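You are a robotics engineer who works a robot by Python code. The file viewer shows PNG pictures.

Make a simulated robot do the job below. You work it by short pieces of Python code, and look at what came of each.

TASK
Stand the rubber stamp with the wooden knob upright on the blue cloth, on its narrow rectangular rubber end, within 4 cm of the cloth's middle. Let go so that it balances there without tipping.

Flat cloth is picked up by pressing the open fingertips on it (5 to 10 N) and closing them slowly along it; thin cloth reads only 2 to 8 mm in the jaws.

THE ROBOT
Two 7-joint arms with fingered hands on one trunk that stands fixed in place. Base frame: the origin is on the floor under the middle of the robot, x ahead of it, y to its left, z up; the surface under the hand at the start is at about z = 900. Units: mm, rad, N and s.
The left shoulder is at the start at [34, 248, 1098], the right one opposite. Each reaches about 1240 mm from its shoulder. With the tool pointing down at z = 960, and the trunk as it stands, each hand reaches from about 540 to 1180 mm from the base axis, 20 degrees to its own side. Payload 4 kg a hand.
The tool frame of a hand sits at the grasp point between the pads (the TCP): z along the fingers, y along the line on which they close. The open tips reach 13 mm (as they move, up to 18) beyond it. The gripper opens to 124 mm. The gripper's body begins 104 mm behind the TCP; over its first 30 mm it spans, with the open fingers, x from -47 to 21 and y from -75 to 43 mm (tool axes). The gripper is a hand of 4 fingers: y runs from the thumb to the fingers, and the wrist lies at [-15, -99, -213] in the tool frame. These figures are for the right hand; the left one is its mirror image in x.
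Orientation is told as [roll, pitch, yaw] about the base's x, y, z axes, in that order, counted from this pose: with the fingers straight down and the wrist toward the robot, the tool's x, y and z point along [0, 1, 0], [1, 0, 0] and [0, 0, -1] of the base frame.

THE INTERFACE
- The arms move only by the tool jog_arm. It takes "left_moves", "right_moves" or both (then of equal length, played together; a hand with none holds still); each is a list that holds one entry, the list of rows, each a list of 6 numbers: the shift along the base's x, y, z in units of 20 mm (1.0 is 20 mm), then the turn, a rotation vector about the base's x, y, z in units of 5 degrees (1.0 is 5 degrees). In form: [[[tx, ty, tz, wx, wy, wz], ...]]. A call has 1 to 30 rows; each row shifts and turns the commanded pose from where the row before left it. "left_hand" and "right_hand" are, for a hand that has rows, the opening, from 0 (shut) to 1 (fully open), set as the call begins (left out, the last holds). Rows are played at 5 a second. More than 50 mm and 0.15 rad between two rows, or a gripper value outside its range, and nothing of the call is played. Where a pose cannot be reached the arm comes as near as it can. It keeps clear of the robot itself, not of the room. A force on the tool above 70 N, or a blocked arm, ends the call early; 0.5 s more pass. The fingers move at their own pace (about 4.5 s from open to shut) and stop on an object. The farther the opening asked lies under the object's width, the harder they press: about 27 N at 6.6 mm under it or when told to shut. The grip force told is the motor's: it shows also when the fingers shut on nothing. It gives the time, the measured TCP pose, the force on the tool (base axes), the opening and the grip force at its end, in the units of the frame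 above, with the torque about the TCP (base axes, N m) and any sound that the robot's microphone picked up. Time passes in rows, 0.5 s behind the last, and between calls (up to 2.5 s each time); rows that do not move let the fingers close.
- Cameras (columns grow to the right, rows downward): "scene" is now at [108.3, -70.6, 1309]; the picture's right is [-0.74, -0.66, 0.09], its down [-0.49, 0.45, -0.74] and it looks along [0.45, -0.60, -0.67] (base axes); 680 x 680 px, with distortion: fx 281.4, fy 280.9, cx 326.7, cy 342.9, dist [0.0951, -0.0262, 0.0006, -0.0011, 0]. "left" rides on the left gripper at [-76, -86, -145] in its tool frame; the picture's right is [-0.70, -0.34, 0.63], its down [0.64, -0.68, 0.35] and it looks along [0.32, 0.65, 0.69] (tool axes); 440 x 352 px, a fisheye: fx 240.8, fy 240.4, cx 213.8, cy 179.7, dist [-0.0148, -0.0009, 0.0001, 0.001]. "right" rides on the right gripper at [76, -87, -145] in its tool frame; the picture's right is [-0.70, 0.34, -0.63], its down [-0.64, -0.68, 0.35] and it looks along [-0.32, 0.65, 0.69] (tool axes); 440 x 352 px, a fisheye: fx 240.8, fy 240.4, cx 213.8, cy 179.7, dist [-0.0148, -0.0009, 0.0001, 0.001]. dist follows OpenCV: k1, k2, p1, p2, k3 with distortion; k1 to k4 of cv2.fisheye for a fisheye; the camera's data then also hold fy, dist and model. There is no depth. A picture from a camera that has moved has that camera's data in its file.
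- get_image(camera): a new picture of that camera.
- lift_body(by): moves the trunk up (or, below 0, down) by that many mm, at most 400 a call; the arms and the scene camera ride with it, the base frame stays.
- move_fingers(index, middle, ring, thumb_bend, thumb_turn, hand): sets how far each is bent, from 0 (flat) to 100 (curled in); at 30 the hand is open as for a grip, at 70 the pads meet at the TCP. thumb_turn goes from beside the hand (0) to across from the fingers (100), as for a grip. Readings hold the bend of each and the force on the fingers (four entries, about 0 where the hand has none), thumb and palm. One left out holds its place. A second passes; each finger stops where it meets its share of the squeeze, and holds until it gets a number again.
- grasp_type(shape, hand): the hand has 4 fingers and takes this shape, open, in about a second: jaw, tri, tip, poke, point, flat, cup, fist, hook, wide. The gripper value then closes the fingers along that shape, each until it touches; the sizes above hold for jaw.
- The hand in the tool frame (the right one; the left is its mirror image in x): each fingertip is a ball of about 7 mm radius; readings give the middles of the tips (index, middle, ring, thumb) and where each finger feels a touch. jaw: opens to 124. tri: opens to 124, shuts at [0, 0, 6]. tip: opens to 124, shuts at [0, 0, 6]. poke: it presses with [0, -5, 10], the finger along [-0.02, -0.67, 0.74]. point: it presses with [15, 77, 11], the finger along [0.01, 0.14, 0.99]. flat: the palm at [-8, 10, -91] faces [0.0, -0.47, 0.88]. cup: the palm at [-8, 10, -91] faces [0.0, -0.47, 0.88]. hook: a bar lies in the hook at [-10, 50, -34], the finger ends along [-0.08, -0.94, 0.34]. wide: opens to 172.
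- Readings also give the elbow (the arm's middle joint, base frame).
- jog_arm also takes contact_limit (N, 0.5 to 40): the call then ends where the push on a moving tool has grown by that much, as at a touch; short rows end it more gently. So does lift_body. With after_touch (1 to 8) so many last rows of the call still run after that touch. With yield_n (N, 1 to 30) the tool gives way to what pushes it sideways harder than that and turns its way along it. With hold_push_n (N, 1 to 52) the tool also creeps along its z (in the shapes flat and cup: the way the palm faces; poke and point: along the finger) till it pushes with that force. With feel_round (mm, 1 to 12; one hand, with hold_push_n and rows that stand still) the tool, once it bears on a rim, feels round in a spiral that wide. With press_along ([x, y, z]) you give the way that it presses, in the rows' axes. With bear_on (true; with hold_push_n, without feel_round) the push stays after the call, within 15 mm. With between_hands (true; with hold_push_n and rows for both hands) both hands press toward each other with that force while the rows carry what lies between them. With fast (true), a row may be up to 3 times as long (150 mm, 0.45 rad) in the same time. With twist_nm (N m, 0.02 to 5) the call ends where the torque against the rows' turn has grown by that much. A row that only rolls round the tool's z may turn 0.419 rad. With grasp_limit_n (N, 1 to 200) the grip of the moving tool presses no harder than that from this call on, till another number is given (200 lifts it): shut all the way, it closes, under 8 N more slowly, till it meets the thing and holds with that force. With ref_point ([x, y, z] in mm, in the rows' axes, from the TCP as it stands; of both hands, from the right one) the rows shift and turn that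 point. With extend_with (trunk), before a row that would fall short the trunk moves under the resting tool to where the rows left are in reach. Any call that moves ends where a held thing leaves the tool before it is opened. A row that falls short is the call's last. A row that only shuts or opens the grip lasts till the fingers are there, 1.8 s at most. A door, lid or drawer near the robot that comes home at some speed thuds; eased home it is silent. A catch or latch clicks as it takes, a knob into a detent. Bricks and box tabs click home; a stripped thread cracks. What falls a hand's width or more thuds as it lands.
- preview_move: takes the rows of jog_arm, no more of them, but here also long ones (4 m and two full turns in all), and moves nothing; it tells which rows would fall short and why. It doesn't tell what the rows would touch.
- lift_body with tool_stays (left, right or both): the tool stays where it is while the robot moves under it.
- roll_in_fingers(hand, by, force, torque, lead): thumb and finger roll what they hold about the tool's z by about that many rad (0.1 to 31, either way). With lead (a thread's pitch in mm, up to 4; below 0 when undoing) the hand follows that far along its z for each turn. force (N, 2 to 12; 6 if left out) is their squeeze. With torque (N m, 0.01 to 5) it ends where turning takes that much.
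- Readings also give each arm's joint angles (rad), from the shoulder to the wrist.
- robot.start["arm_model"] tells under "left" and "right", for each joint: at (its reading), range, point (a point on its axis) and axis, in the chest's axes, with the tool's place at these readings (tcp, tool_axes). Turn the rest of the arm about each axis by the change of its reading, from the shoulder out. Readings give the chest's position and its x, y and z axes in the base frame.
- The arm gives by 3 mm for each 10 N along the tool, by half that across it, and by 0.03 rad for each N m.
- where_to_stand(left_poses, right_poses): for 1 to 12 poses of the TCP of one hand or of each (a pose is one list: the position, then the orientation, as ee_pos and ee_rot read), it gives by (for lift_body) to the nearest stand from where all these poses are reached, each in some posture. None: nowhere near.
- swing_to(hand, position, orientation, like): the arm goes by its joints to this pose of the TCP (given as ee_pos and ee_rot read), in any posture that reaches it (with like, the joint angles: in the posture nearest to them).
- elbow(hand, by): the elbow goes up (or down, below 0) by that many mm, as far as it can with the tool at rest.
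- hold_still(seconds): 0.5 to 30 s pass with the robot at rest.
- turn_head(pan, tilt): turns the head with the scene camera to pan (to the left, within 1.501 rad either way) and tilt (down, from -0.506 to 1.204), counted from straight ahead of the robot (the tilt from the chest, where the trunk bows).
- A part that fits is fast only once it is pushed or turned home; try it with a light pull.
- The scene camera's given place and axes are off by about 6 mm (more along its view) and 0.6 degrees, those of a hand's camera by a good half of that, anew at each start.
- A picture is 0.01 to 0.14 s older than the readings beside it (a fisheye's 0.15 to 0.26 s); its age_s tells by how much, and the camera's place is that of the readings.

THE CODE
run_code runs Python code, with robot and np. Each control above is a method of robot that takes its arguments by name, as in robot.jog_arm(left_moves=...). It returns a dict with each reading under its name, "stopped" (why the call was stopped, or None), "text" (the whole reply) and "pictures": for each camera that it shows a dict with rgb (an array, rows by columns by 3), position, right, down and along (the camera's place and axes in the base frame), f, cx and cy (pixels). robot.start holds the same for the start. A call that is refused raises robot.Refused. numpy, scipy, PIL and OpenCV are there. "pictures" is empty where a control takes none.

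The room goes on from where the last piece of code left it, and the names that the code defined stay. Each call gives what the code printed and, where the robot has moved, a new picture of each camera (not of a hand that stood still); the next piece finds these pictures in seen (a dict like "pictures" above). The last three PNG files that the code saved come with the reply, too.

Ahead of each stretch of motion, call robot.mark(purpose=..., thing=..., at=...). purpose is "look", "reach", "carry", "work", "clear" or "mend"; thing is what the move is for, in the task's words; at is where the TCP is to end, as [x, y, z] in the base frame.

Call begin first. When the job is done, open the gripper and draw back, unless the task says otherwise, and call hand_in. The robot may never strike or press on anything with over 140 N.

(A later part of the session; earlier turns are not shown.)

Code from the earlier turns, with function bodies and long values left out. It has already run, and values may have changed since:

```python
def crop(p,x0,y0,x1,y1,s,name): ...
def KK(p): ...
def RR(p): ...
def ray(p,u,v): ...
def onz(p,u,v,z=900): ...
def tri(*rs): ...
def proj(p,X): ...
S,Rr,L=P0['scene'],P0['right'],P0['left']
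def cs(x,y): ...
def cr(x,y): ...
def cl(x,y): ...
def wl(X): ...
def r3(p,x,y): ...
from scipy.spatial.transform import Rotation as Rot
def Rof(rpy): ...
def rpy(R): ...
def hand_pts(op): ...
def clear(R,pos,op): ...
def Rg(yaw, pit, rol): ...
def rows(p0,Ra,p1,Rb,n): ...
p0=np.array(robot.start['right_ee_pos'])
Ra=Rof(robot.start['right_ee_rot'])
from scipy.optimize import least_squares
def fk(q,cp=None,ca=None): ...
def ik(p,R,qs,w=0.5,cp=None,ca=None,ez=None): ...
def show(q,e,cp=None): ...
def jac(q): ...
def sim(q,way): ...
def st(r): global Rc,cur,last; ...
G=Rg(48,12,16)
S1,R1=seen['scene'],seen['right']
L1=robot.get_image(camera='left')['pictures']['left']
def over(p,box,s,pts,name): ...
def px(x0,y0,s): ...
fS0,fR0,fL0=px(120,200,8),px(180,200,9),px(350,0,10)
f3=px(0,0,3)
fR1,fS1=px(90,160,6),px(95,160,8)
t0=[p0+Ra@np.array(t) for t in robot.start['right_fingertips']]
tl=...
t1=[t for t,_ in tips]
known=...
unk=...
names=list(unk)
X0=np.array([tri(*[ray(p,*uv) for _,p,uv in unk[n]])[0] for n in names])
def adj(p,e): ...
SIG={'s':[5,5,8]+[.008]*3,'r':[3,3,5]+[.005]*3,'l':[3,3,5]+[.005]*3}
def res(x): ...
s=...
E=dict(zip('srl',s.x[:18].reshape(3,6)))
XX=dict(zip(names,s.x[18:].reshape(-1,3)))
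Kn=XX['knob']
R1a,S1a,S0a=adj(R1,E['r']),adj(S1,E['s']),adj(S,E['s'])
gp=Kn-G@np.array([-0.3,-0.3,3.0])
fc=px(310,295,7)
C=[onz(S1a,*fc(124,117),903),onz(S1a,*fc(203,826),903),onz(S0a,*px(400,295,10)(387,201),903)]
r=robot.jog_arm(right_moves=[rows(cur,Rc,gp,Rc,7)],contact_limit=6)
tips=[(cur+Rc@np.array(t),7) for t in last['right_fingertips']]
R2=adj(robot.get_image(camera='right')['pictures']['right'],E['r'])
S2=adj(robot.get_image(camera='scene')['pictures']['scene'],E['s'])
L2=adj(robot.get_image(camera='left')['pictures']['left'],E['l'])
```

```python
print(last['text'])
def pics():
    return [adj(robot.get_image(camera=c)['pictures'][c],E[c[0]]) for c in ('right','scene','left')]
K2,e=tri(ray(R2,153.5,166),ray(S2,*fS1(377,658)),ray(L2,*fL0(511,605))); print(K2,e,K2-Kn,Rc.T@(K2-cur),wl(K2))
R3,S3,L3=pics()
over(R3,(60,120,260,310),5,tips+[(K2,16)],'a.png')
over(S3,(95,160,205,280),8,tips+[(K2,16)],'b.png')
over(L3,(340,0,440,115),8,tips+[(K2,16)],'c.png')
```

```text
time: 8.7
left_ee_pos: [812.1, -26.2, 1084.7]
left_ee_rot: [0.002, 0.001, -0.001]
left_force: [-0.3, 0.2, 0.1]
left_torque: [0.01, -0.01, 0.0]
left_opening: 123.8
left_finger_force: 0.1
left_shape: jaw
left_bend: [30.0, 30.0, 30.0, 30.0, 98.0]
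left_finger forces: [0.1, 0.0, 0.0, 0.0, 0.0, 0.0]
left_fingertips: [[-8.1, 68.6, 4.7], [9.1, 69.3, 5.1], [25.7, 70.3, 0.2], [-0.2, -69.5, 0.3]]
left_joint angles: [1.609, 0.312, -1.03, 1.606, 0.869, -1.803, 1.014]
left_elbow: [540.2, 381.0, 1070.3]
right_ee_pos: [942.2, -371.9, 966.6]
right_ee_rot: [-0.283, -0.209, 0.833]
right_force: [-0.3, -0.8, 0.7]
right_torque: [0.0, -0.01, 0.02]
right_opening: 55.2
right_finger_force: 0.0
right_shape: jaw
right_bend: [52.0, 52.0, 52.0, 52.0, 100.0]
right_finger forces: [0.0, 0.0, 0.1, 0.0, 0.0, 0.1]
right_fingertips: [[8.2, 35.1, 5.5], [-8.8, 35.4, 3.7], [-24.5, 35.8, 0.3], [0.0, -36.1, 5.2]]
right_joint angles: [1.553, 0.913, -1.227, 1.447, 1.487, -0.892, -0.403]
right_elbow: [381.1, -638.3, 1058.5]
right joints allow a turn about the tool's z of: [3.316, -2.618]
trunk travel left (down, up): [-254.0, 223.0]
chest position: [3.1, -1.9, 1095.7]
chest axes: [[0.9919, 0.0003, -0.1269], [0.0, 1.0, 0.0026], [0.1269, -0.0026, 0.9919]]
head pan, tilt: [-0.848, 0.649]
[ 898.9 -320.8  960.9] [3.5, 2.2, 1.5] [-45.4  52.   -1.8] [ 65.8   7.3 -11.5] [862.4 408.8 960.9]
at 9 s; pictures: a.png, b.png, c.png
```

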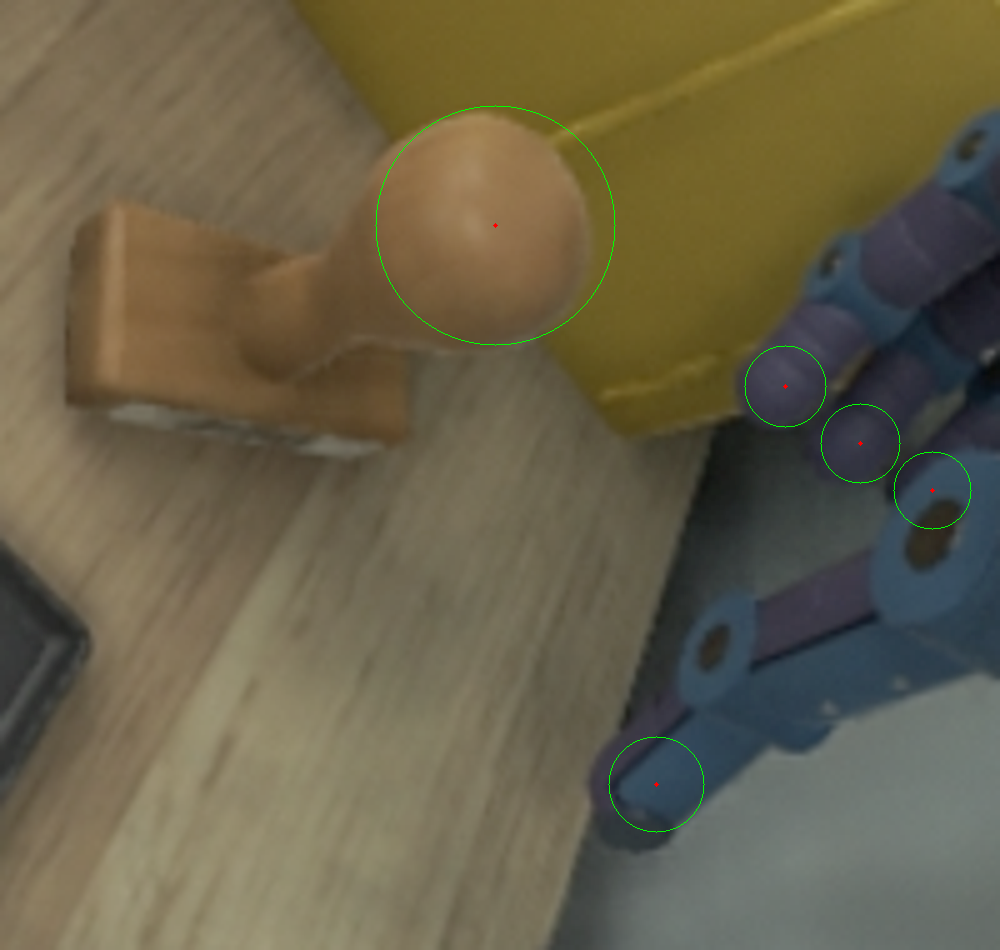

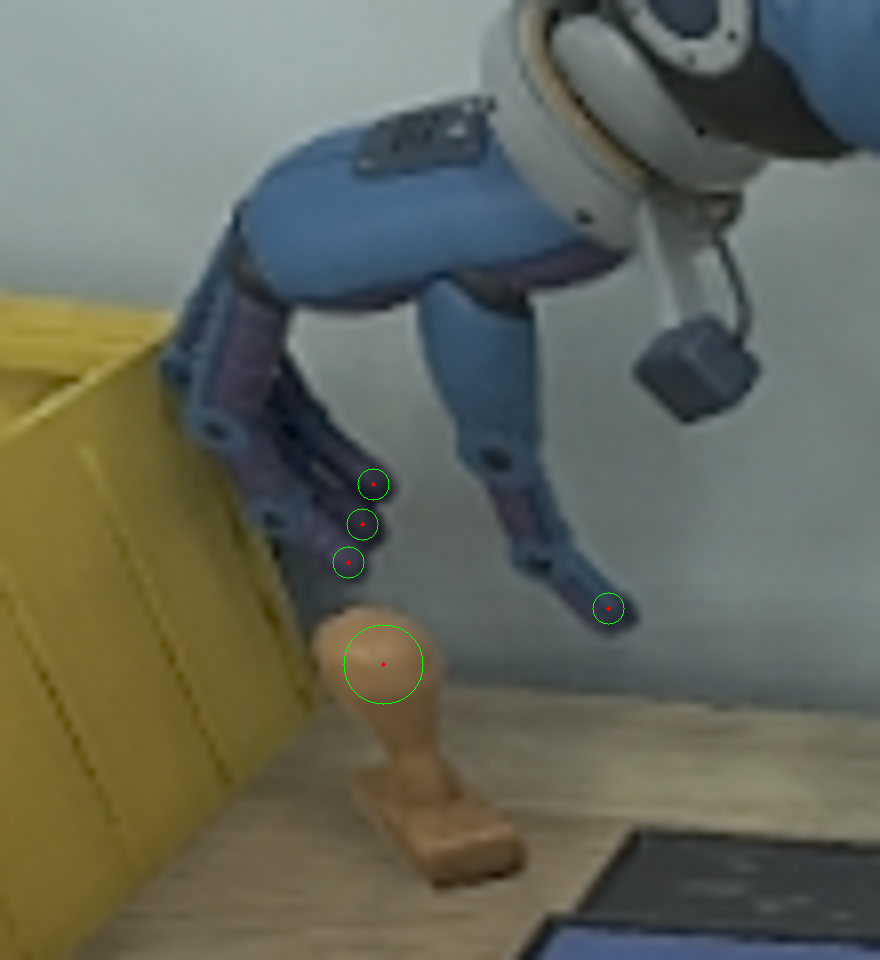

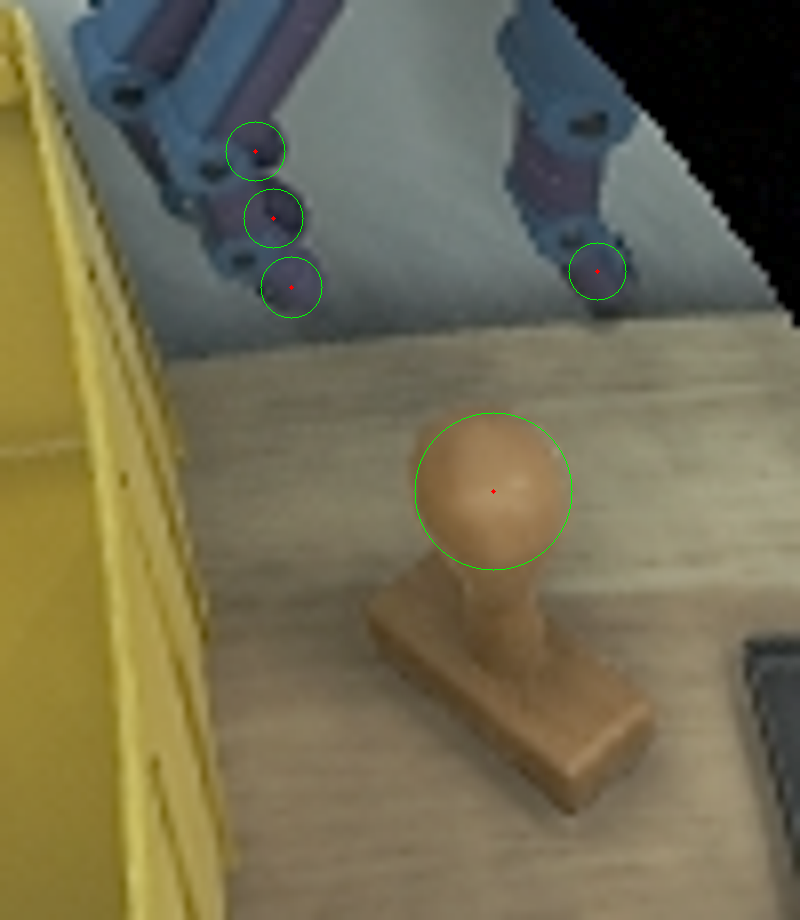

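```python
t2=[t for t,_ in tips]
R3r,S3r,L3r=[robot.get_image(camera=c)['pictures'][c] for c in ('right','scene','left')]
fR3,fL3=px(60,120,5),px(340,0,8)
known=[k for i,k in enumerate(known) if i!=11]+[('l',L3r,t2[0],fL3(289,283)),('l',L3r,t2[1],fL3(277,213)),('l',L3r,t2[3],fL3(600,272)),
  ('s',S3r,t2[0],fS1(347,565)),('s',S3r,t2[1],fS1(368,528)),('s',S3r,t2[2],fS1(378,487)),('s',S3r,t2[3],fS1(612,612))]
unk['knob2']=[('r',R3r,fR3(476,226)),('s',S3r,fS1(376,657)),('l',L3r,fL3(487,484))]
unk['d1']=[('r',R3r,fR3(117,208)),('s',S3r,fS1(420,848)),('l',L3r,fL3(572,773))]
unk['d2']=[('r',R3r,fR3(108,385)),('s',S3r,fS1(516,829)),('l',L3r,fL3(650,710))]
names=list(unk); X0=np.array([tri(*[ray(p,*uv) for _,p,uv in unk[n]])[0] for n in names])
def res2(x):
    X=x[18:].reshape(-1,3); return np.r_[res(x),(X[0,2]-X[6,2])/0.5,(X[1,2]-X[7,2])/1,(X[2,2]-X[8,2])/1]
s=least_squares(res2,np.r_[np.zeros(18),X0.ravel()],x_scale=np.r_[[1,1,1,.002,.002,.002]*3,np.ones(X0.size)],loss='soft_l1')
E=dict(zip('srl',s.x[:18].reshape(3,6)))
for c in E: print(c,E[c][:3],np.degrees(E[c][3:]))
XX=dict(zip(names,s.x[18:].reshape(-1,3))); print(XX); print(s.fun)
K2=XX['knob2']; print('in tool',Rc.T@(K2-cur),wl(K2),wl(XX['bint']))
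print('diam',np.linalg.norm(K2-adj(R3r,E['r'])['position'])*2*np.sin(228/5/2/240.8))
```

```text
s [ 2.3 -2.1  2.1] [ 0. -0.  0.]
r [-7.5 -0.9  2.8] [ 0.1 -0.3 -0.2]
l [ 0.1 -0.8 -0.6] [-0.1 -0.   0.3]
{'knob': array([ 944.8, -372.7,  961.8]), 'c1': array([ 917.3, -357.2,  914.6]), 'c2': array([ 915.5, -383. ,  913.3]), 'c1b': array([ 917.3, -357.1,  902.3]), 'binf': array([ 852.8, -174.4,  903.2]), 'bint': array([ 848.5, -175.9, 1026.7]), 'knob2': array([ 897.8, -320.6,  961.6]), 'd1': array([ 871.1, -305.5,  914.3]), 'd2': array([ 868.3, -331.5,  913.1])}
[-1.4  1.5 -0.1  1.1 -0.  -0.8  0.  -0.1  0.4  1.5 -0.   0.8  0.2 -0.2
  0.5  0.7 -0.9  0.2 -0.9  0.7 -1.  -0.1  8.6 -3.9  0.3  0.  -0.5  0.
 -0.5  0.7  0.5 -0.3 -0.1  0.1 -0.2  0.1 -0.1 -0.1  0.2  0.2 -0.4  0.2
 -0.3 -0.3  0.1 -0.4 -0.7 -0.5 -0.6 -0.4 -0.6 -0.5  0.2  0.1  0.3 -0.7
 -0.2  0.2 -0.4  0.2  0.2  0.7 -0.   0.1 -0.4 -0.3  1.9 -0.5 -0.2  0.6
 -0.8  0.4 -0.3  0.4 -0.5  0.7  1.3  0.1 -0.7  0.1 -0.6  0.2 -0.  -0.6
 -0.8 -0.2  0.2 -0.3 -0.   0.1  0.1 -0.4  1.  -0.4 -0.8 -0.6 -0.3 -0.3
 -0.4  0.2 -2.4 -1.  -0.5  0.1 -0.  -2.5 -2.6  0.4  2.9 -0.4  1.2  0.8
  1.4  0.8  0.8 -0.3  1.4  0.6  0.8  0.3  0.5 -0.4  0.8  1.1  0.8 -0.2
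  0.5 -0.4  0.3  0.  -0.1  0.1 -2.5 -0.3  0.6  0.2 -1.1 -0.7  0.  -0.3
 -0.1 -0.4 -0.   1.  -0.4  0.3  0.2  0.2]
in tool [ 66.5   6.9 -12.5] [861.6 408.2 961.6] [ 724.4  475.7 1026.7]
diam 29.87589123040268
at 9 s; pictures: none, as the robot has not moved
```

```python
gp=K2-Rc@np.array([-0.3,-0.3,2.5])
robot.mark(purpose='mend',thing='rubber stamp with the wooden knob',at=[float(x) for x in gp])
r=robot.jog_arm(right_moves=[rows(cur,Rc,gp,Rc,7)]); st(r); print(gp)
tips=[(cur+Rc@np.array(t),7) for t in last['right_fingertips']]
R3,S3,L3=pics()
over(R3,(60,140,280,330),5,tips+[(K2,15.5)],'a.png')
over(S3,(85,170,195,290),8,tips+[(K2,15.5)],'b.png')
over(L3,(340,0,440,115),8,tips+[(K2,15.5)],'c.png')
```

```text
stopped: None
  time 10.6
  right_ee_pos [898.4, -321.7, 965.1]
  right_ee_rot [-0.283, -0.209, 0.833]
  right_force [-0.2, 0.2, 1.6]
  right_torque [0.01, 0.01, 0.01]
  right_opening 55.2
  right_finger_force 0.1
  right_shape jaw
  right_bend [52.0, 52.0, 52.0, 52.0, 100.0]
  right_finger forces [0.0, 0.0, 0.0, 0.0, 0.0, 0.0]
  right_fingertips [[8.2, 35.1, 5.5], [-8.8, 35.4, 3.7], [-24.5, 35.8, 0.3], [0.0, -36.1, 5.2]]
  right_joint angles [1.552, 0.942, -1.25, 1.616, 1.381, -0.887, -0.22]
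  right_elbow [369.0, -649.0, 1058.4]
  chest position [0.7, -2.6, 1097.3]
[ 897.  -320.1  963.9]
at 11 s; pictures: scene, right, a.png, b.png, c.png
```

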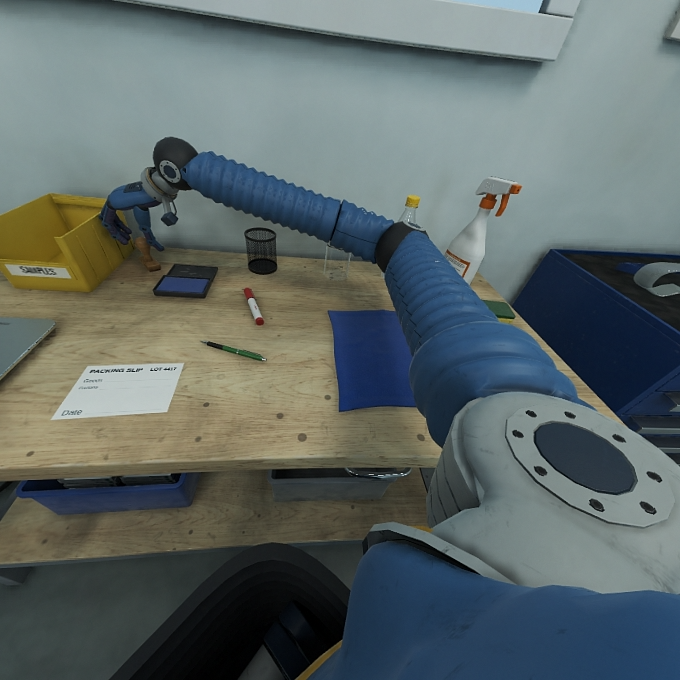

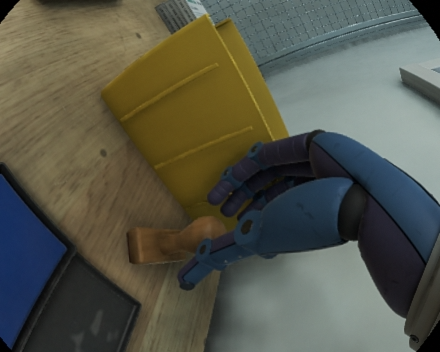

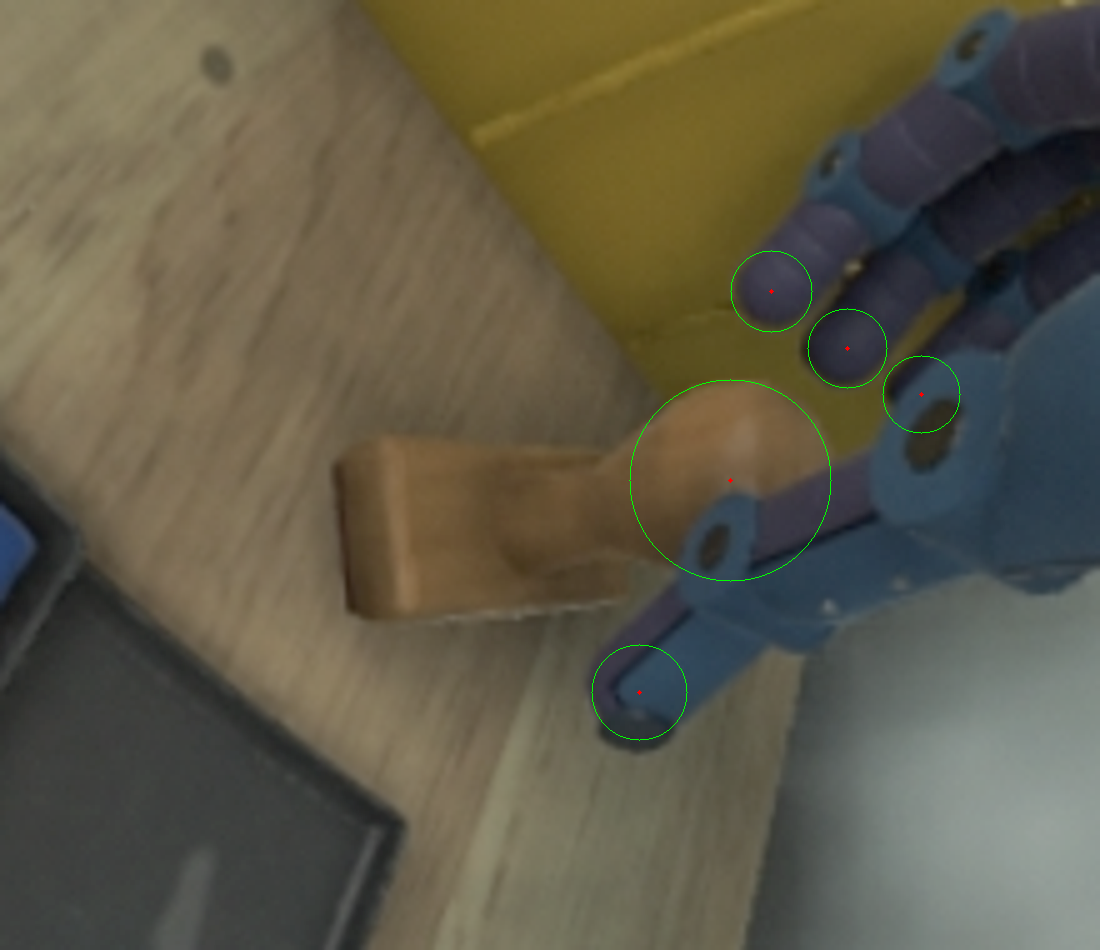

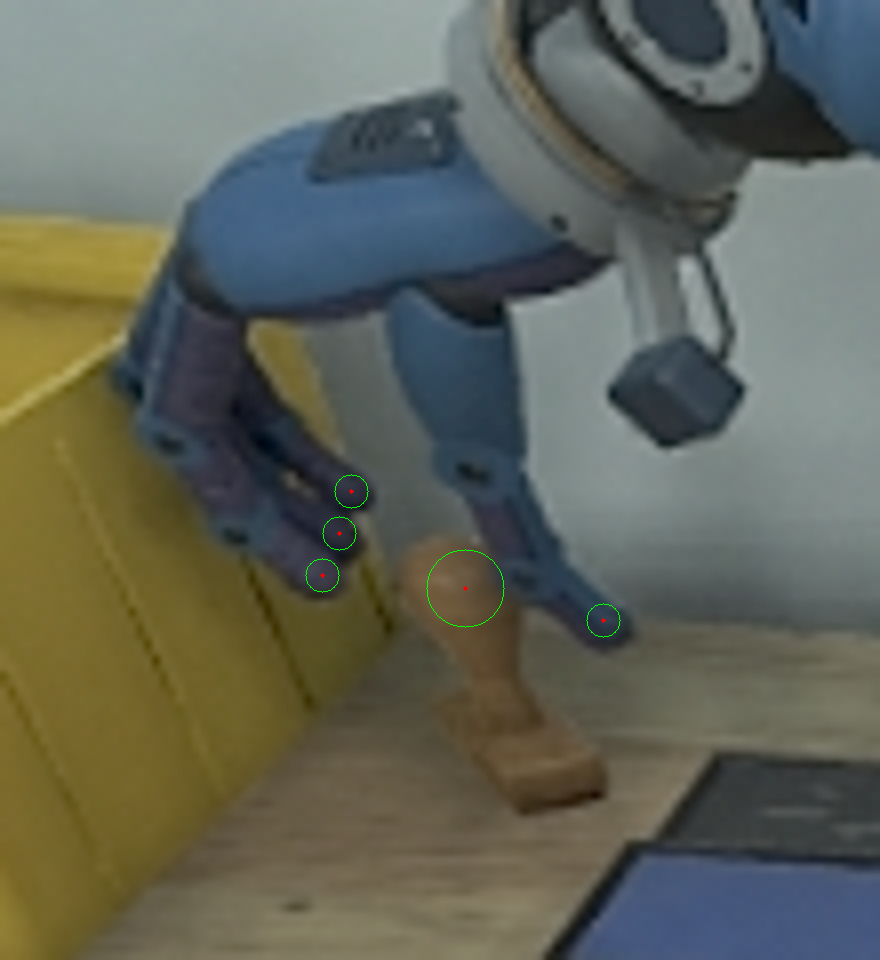

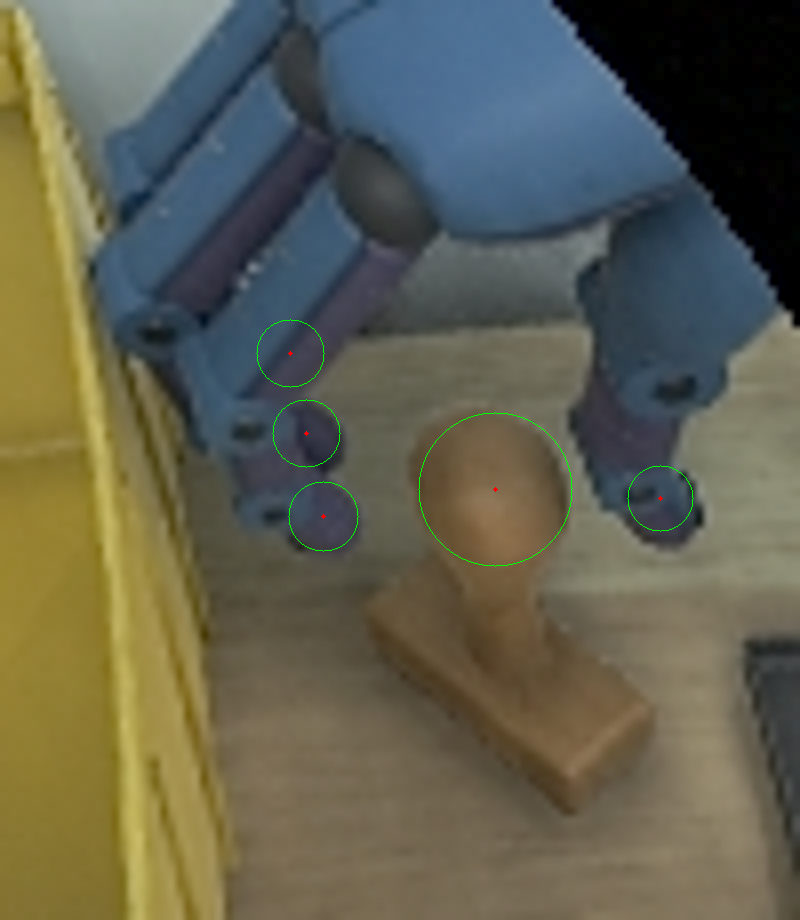

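```python
print(Rc.T@(K2-cur))
gp=K2-Rc@np.array([0,-0.3,-1.0])
robot.mark(purpose='reach',thing='rubber stamp with the wooden knob',at=[float(x) for x in gp])
Z=[[0.]*6]
r=robot.jog_arm(right_moves=[rows(cur,Rc,gp,Rc,2)+Z*6],right_hand=0.0,grasp_limit_n=7.5); st(r)
print(Rc.T@(K2-cur))
tips=[(cur+Rc@np.array(t),7) for t in last['right_fingertips']]
R4,S4,L4=pics()
over(R4,(60,140,280,330),5,tips+[(K2,15.5)],'a.png')
over(S4,(85,170,195,290),8,tips+[(K2,15.5)],'b.png')
over(L4,(340,0,440,115),8,tips+[(K2,15.5)],'c.png')
```

```text
[ 2.1 -0.3  3.1]
stopped: None
  time 12.4
  right_ee_pos [897.2, -319.2, 959.8]
  right_ee_rot [-0.283, -0.209, 0.833]
  right_force [1.4, -0.1, -0.8]
  right_mean force [-0.07, -0.03, 0.34]
  right_torque [0.0, -0.01, 0.01]
  right_opening 26.7
  right_finger_force 6.5
  right_shape jaw
  right_bend [60.0, 59.0, 64.0, 63.0, 100.0]
  right_finger forces [4.0, 3.9, 0.1, 0.0, 7.3, 0.1]
  right_fingertips [[8.3, 21.7, 4.9], [-8.6, 24.2, 5.4], [-25.0, 16.9, 0.4], [0.4, -18.5, 7.3]]
  right_touch [[6.3, 18.7, 4.4], [-7.4, 19.4, 4.4], None, [0.9, -9.4, -2.3]]
  right_joint angles [1.545, 0.941, -1.25, 1.618, 1.377, -0.883, -0.218]
  right_elbow [368.8, -649.0, 1058.1]
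  chest position [0.6, -2.6, 1097.3]
[-1.9 -0.2 -1.4]
at 12 s; pictures: scene, right, a.png, b.png, c.png
```

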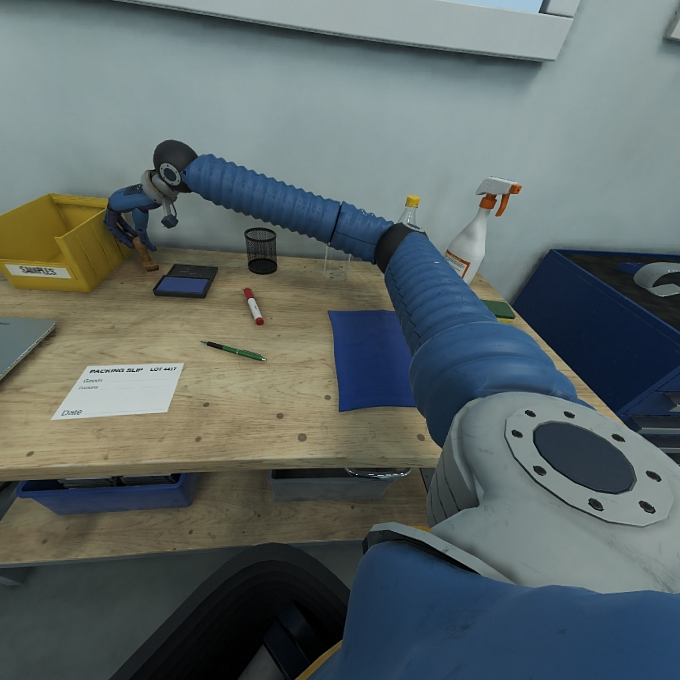

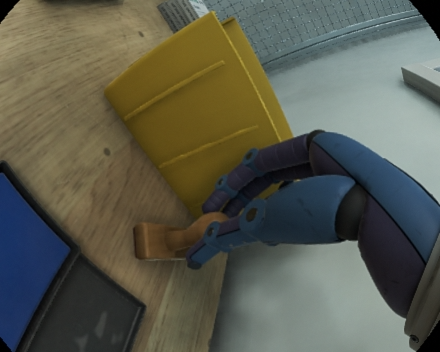

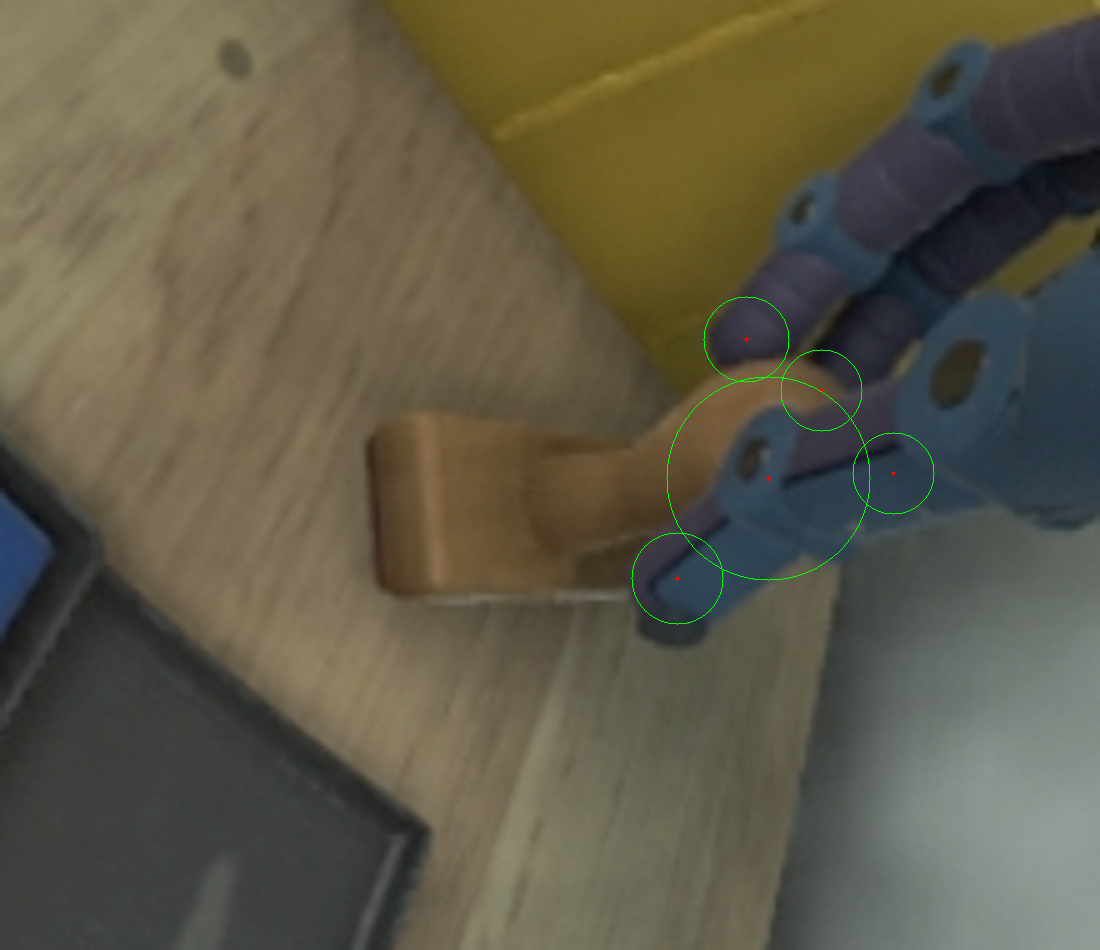

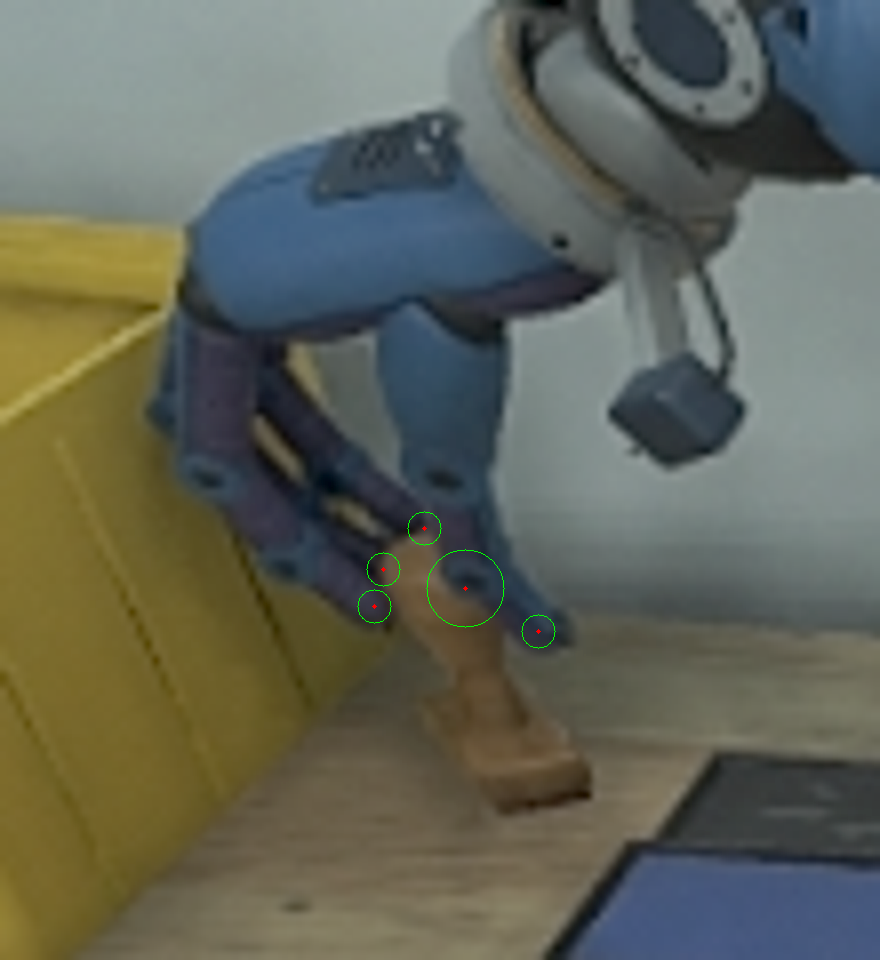

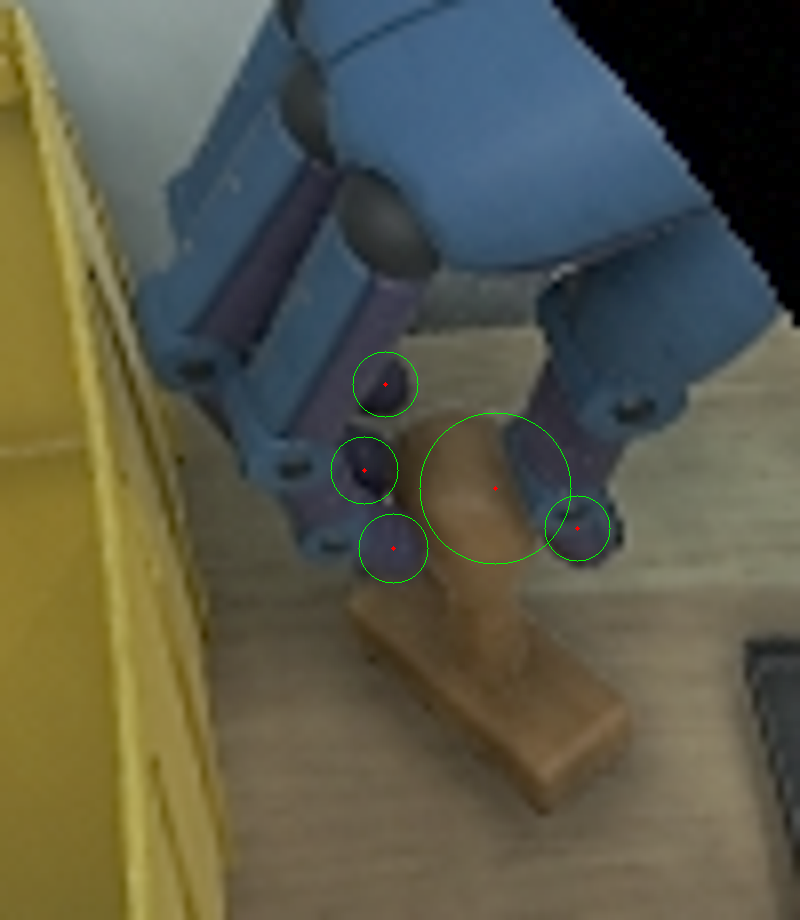

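```python
grasp_pos,grasp_R=cur.copy(),Rc.copy()
robot.mark(purpose='look',thing='blue cloth',at=[float(x) for x in cur])
r=robot.turn_head(pan=-1.35,tilt=0.6); st(r)
from scipy.interpolate import PchipInterpolator
def Rz(d): return Rot.from_euler('z',d,degrees=True).as_matrix()
def path(wp,yaws,n):
    wp=np.array(wp,float); s=np.r_[0,np.cumsum(np.linalg.norm(np.diff(wp,axis=0),axis=1))]; s/=s[-1]
    u=np.linspace(0,1,n+1); u=0.75*(3*u**2-2*u**3)+0.25*u
    P=PchipInterpolator(s,wp)(u); Y=PchipInterpolator(s,yaws)(u)
    return [[*map(float,(P[i+1]-P[i])/20),0.,0.,float(Y[i+1]-Y[i])/5] for i in range(n)]
for dy in (30,40,50):
    rw=path([cur,cur+[-12,-8,55],[700,-390,1040],[450,-480,1035],[257,-526,1000],[257,-526,960]],[0,0,dy*.3,dy*.7,dy,dy],30)
    print(dy,robot.preview_move(right_moves=[rw])['text'])
```

```text
stopped: None
  time 13.7
  right_ee_pos [896.6, -320.2, 961.4]
  right_ee_rot [-0.283, -0.209, 0.833]
  right_force [0.2, -0.6, 1.8]
  right_torque [-0.02, 0.02, 0.03]
  right_opening 29.0
  right_finger_force 7.4
  right_shape jaw
  right_bend [61.0, 60.0, 64.0, 61.0, 100.0]
  right_finger forces [4.2, 3.8, 0.1, 0.0, 8.7, 0.1]
  right_fingertips [[8.3, 21.7, 4.9], [-9.3, 23.2, 4.1], [-25.0, 16.9, 0.4], [0.5, -18.5, 8.2]]
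  right_touch [[5.6, 17.5, 4.1], [-6.1, 18.5, 5.0], None, [0.6, -10.5, -0.1]]
  right_joint angles [1.546, 0.941, -1.251, 1.616, 1.377, -0.885, -0.218]
  right_elbow [368.8, -649.0, 1058.1]
  chest position [0.5, -2.6, 1097.4]
30 every row is in reach
right fingertips at the last pose, as now bent (base frame): [[256.0, -501.0, 957.0], [272.0, -505.0, 962.0], [284.0, -515.0, 969.0], [256.0, -542.0, 948.0]]
40 every row is in reach
right fingertips at the last pose, as now bent (base frame): [[252.0, -502.0, 957.0], [268.0, -503.0, 962.0], [282.0, -511.0, 969.0], [259.0, -542.0, 948.0]]
50 every row is in reach
right fingertips at the last pose, as now bent (base frame): [[248.0, -503.0, 957.0], [264.0, -501.0, 962.0], [279.0, -507.0, 969.0], [262.0, -542.0, 948.0]]
at 14 s; pictures: scene
```

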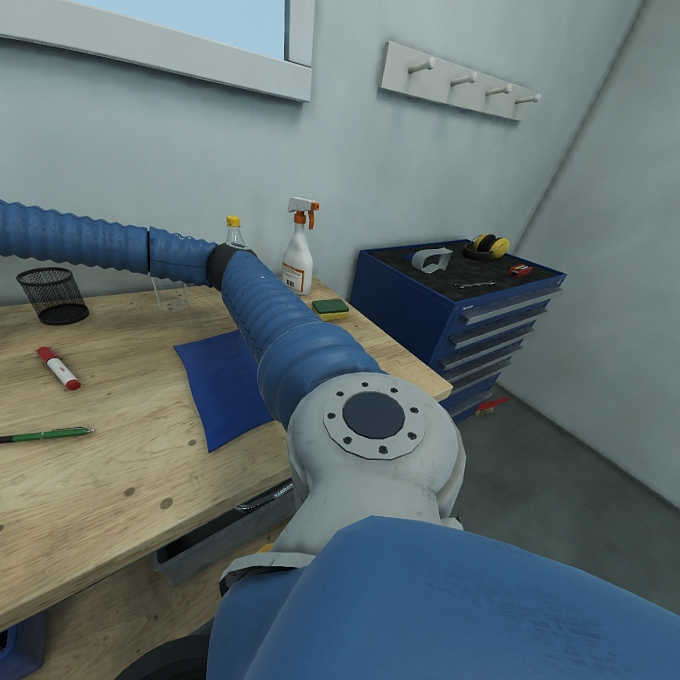

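```python
dy=48; tgt=np.array([257.,-531.,992.])
wp=[cur,cur+[-12,-8,45],[700,-390,1035],[450,-480,1035],tgt+[22,8,22],tgt]
rw=path(wp,[0,0,dy*.3,dy*.72,dy*.99,dy],30)
q=np.array(last['right_joint angles']); p,R,_=fk(q); EL=[]
for row in rw:
    for k in range(4):
        p=p+np.array(row[:3])*5; R=Rz(row[5]*5/4)@R
        for _ in range(2):
            a,b,c=fk(q); q=q+np.linalg.pinv(jac(q))@np.r_[(p-a)/1000,Rot.from_matrix(R@b.T).as_rotvec()]
    EL.append(fk(q)[2][3])
EL=np.array(EL); print(EL[::3],q.round(2).tolist(),max(np.linalg.norm(np.array(rw)[:,:3],axis=1))*20)
if EL[:,2].min()>1040:
    robot.mark(purpose='carry',thing='rubber stamp with the wooden knob',at=[257.,-531.,962.])
    r=robot.jog_arm(right_moves=[rw]); st(r)
    R5=adj(robot.get_image(camera='right')['pictures']['right'],E['r'])
    S5=adj(robot.get_image(camera='scene')['pictures']['scene'],E['s'])
    tips=[(cur+Rc@np.array(t),7) for t in last['right_fingertips']]
    over(R5,(60,140,280,330),5,tips,'a.png')
    over(S5,(160,270,340,460),5,tips+[([257,-526,903],2)],'b.png')
```

```text
[[ 365.9 -649.  1064.9]
 [ 359.7 -655.  1078.8]
 [ 322.6 -682.3 1083.2]
 [ 245.2 -725.  1086.4]
 [ 153.7 -756.  1094.2]
 [  52.7 -769.6 1110.3]
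 [ -46.5 -763.1 1125.1]
 [-133.  -741.8 1128.1]
 [-200.5 -713.9 1123. ]
 [-242.5 -690.6 1118. ]] [1.65, 2.23, -1.33, 2.31, 2.59, -1.44, -1.65] 34.691785929175005
stopped: None
  time 20.1
  right_ee_pos [257.3, -529.3, 992.3]
  right_ee_rot [-0.281, -0.217, 1.672]
  right_force [-0.1, -0.3, -0.3]
  right_torque [-0.03, -0.02, 0.01]
  right_opening 26.8
  right_finger_force 7.7
  right_shape jaw
  right_bend [60.0, 59.0, 64.0, 63.0, 100.0]
  right_finger forces [4.0, 3.7, 0.1, 0.1, 7.3, 0.0]
  right_fingertips [[8.3, 21.7, 4.9], [-9.1, 24.3, 5.0], [-25.0, 16.9, 0.4], [0.4, -19.6, 7.0]]
  right_touch [[5.8, 18.1, 2.5], [-6.5, 18.7, 5.8], None, [1.0, -9.8, 0.2]]
  right_joint angles [1.642, 2.229, -1.337, 2.313, 2.587, -1.428, -1.651]
  right_elbow [-253.5, -681.2, 1115.8]
  chest position [-2.3, -3.9, 1095.7]
at 20 s; pictures: scene, right, a.png, b.png
```

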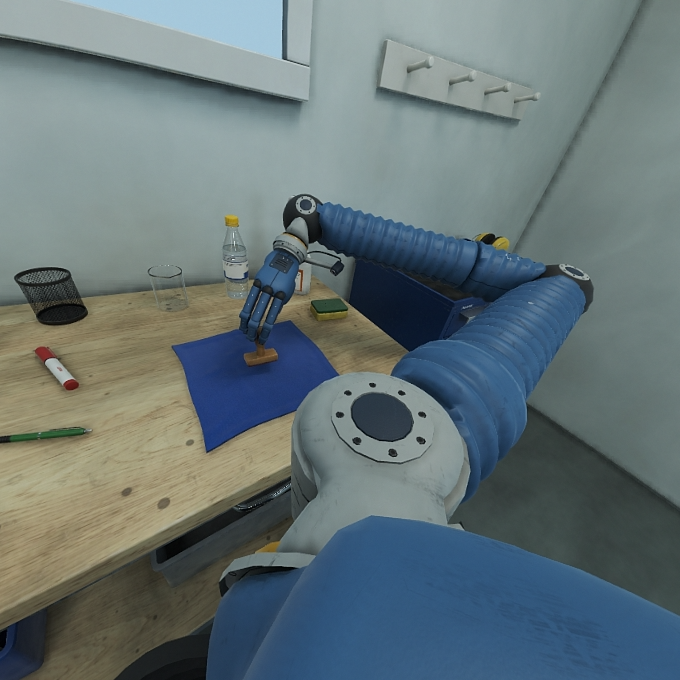

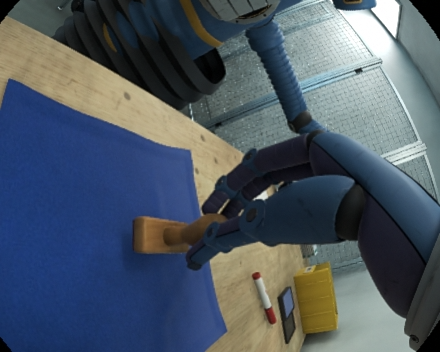

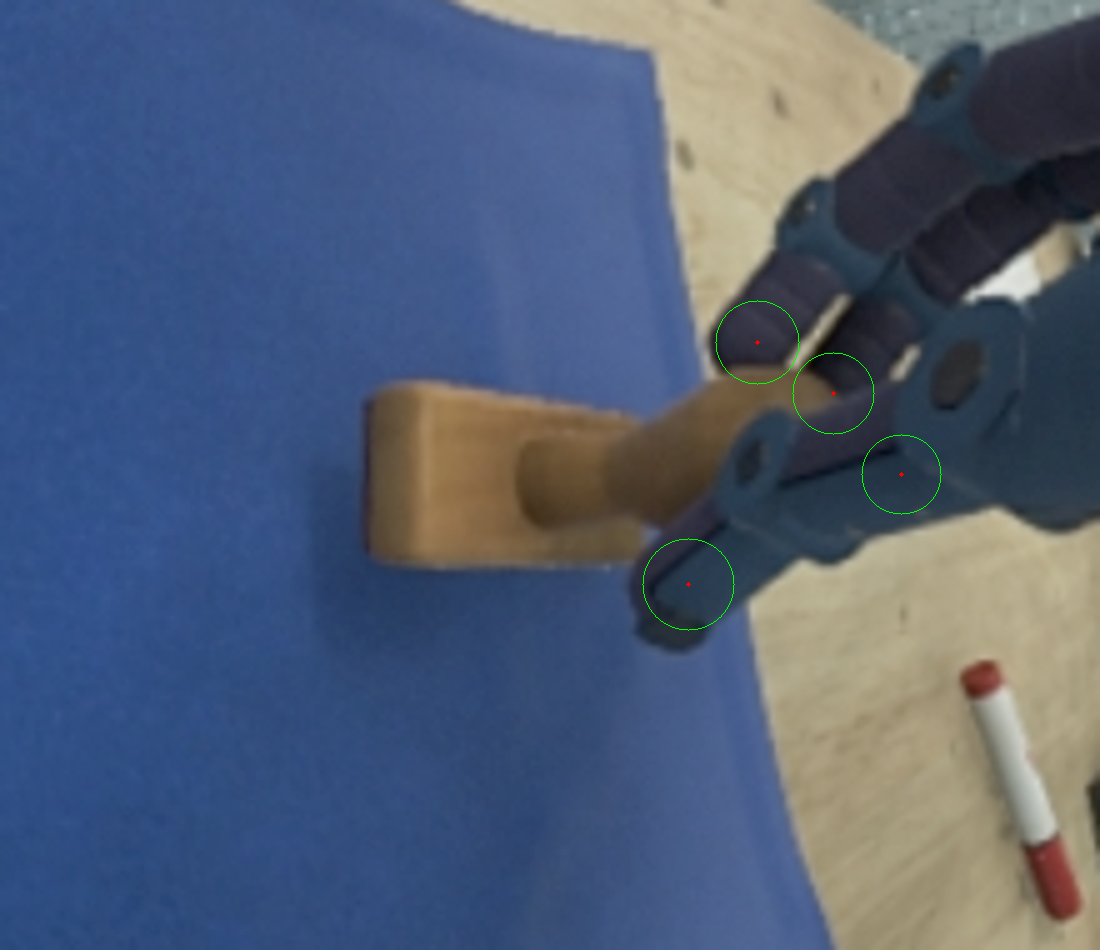

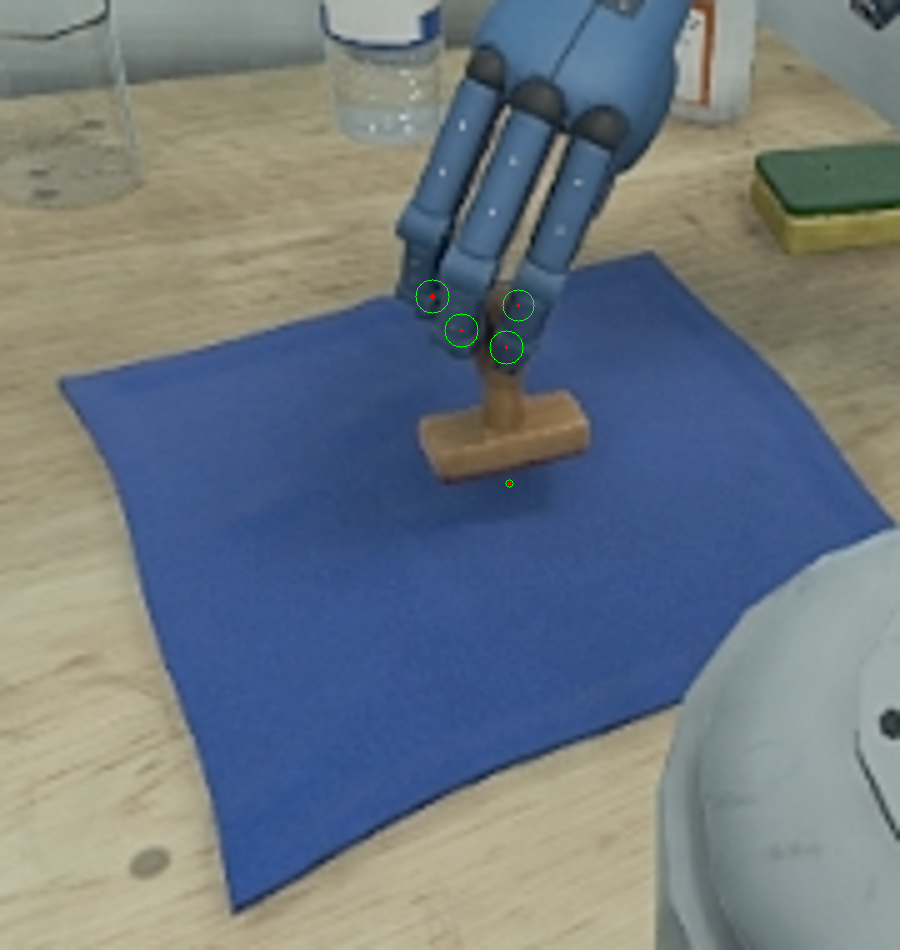

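```python
fR,fS5=px(60,140,5),px(160,270,5)
cA=tri(ray(S5,*fS5(58,381)),ray(R5,227,330)); cB=tri(ray(S5,*fS5(233,914)),ray(R5,190,150))
cC=onz(S5,*fS5(653,251),904); cD=onz(R5,9,78,904); print(cA,cB,cC,cD)
mid=(cA[0]+cB[0]+cC+cD)/4; print('mid',mid)
# stamp model from its upright view R3 (frame: base axes, origin at knob centre)
ax=np.cross(XX['d1']-XX['d2'],[0,0,1]); ax/=np.linalg.norm(ax); print(ax*10)
M={'t1':onz(R3,*fR(393,445),914),'t2':onz(R3,*fR(403,608),914),'b1':onz(R3,*fR(334,462),902.3),'b2':onz(R3,*fR(347,608),902.3),'n':onz(R3,*fR(497,517),915)}
M={k:v-K2 for k,v in M.items()}; M['k']=np.zeros(3); print(M)
M['t3']=M['t1']*[-1,-1,1]; M['t4']=M['t2']*[-1,-1,1]; M['b4']=M['b2']*[-1,-1,1]
def fitpose(obs,Rinit,kinit):
    def f(x):
        R=Rot.from_rotvec(x[3:6]).as_matrix()@Rinit; o=[]
        for p,k,uv,sc in obs: o+=list(proj(p,x[:3]+R@M[k]+(x[6:9] if sc else 0))[0]-uv)
        return np.r_[o,(x[:3]-kinit)/1.5,x[6:9]/3]
    s=least_squares(f,np.r_[kinit,np.zeros(6)],x_scale=[1,1,1,.02,.02,.02,1,1,1]); R=Rot.from_rotvec(s.x[3:6]).as_matrix()@Rinit
    print('knob',s.x[:3],'tilt rv deg',np.degrees(s.x[3:6]),'res',s.fun); return s.x[:3],R
obs=[(R5,'t1',fR(412,390),0),(R5,'t2',fR(410,558),0),(R5,'b1',fR(364,402),0),(R5,'b2',fR(364,552),0),(R5,'n',fR(516,478),0),(R5,'k',fR(768,467),0),
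 (S5,'t1',fS5(587,420),1),(S5,'t2',fS5(567,392),1),(S5,'t3',fS5(421,420),1),(S5,'t4',fS5(437,452),1),(S5,'b4',fS5(443,483),1)]
k5,Rs=fitpose(obs,Rz(48),cur+Rc@np.array([-1,3.5,-0.5])); print('knob in tool',Rc.T@(k5-cur))
mp=[(k5+Rs@v,15 if k=='k' else .5) for k,v in M.items()]
over(R5,(110,180,250,290),8,mp,'a.png'); over(S5,(230,310,300,380),14,mp,'b.png')
```

```text
(array([ 461. , -524.2,  901.9]), [0.0, 0.0]) (array([ 255.3, -320.8,  898.1]), [0.4, 0.4]) [ 261.6 -727.2  904. ] [  58.2 -532.8  904. ]
mid [ 259.  -526.2  902. ]
[ 9.9 -1.1  0. ]
{'t1': array([-22.1,  15.3, -47.6]), 't2': array([-26.5, -10.8, -47.6]), 'b1': array([-25.2,  14.4, -59.3]), 'b2': array([-28.1,  -9.7, -59.3]), 'n': array([ -1.5,   1.3, -46.6]), 'k': array([0., 0., 0.])}
knob [ 256.7 -527.8  991.3] tilt rv deg [ 2.1  6.2 -3.4] res [ 2.8  0.6  1.6 -0.4 -0.3  0.3 -1.1 -0.3 -0.1 -0.  -1.5 -0.5 -3.4  0.7
 -2.3 -0.4  3.4 -0.4  2.4  0.3  0.9 -1.1 -0.7 -1.2 -1.6  1.4  2.1 -0.4]
knob in tool [0.8 1.4 1.1]
at 20 s; pictures: a.png, b.png
```

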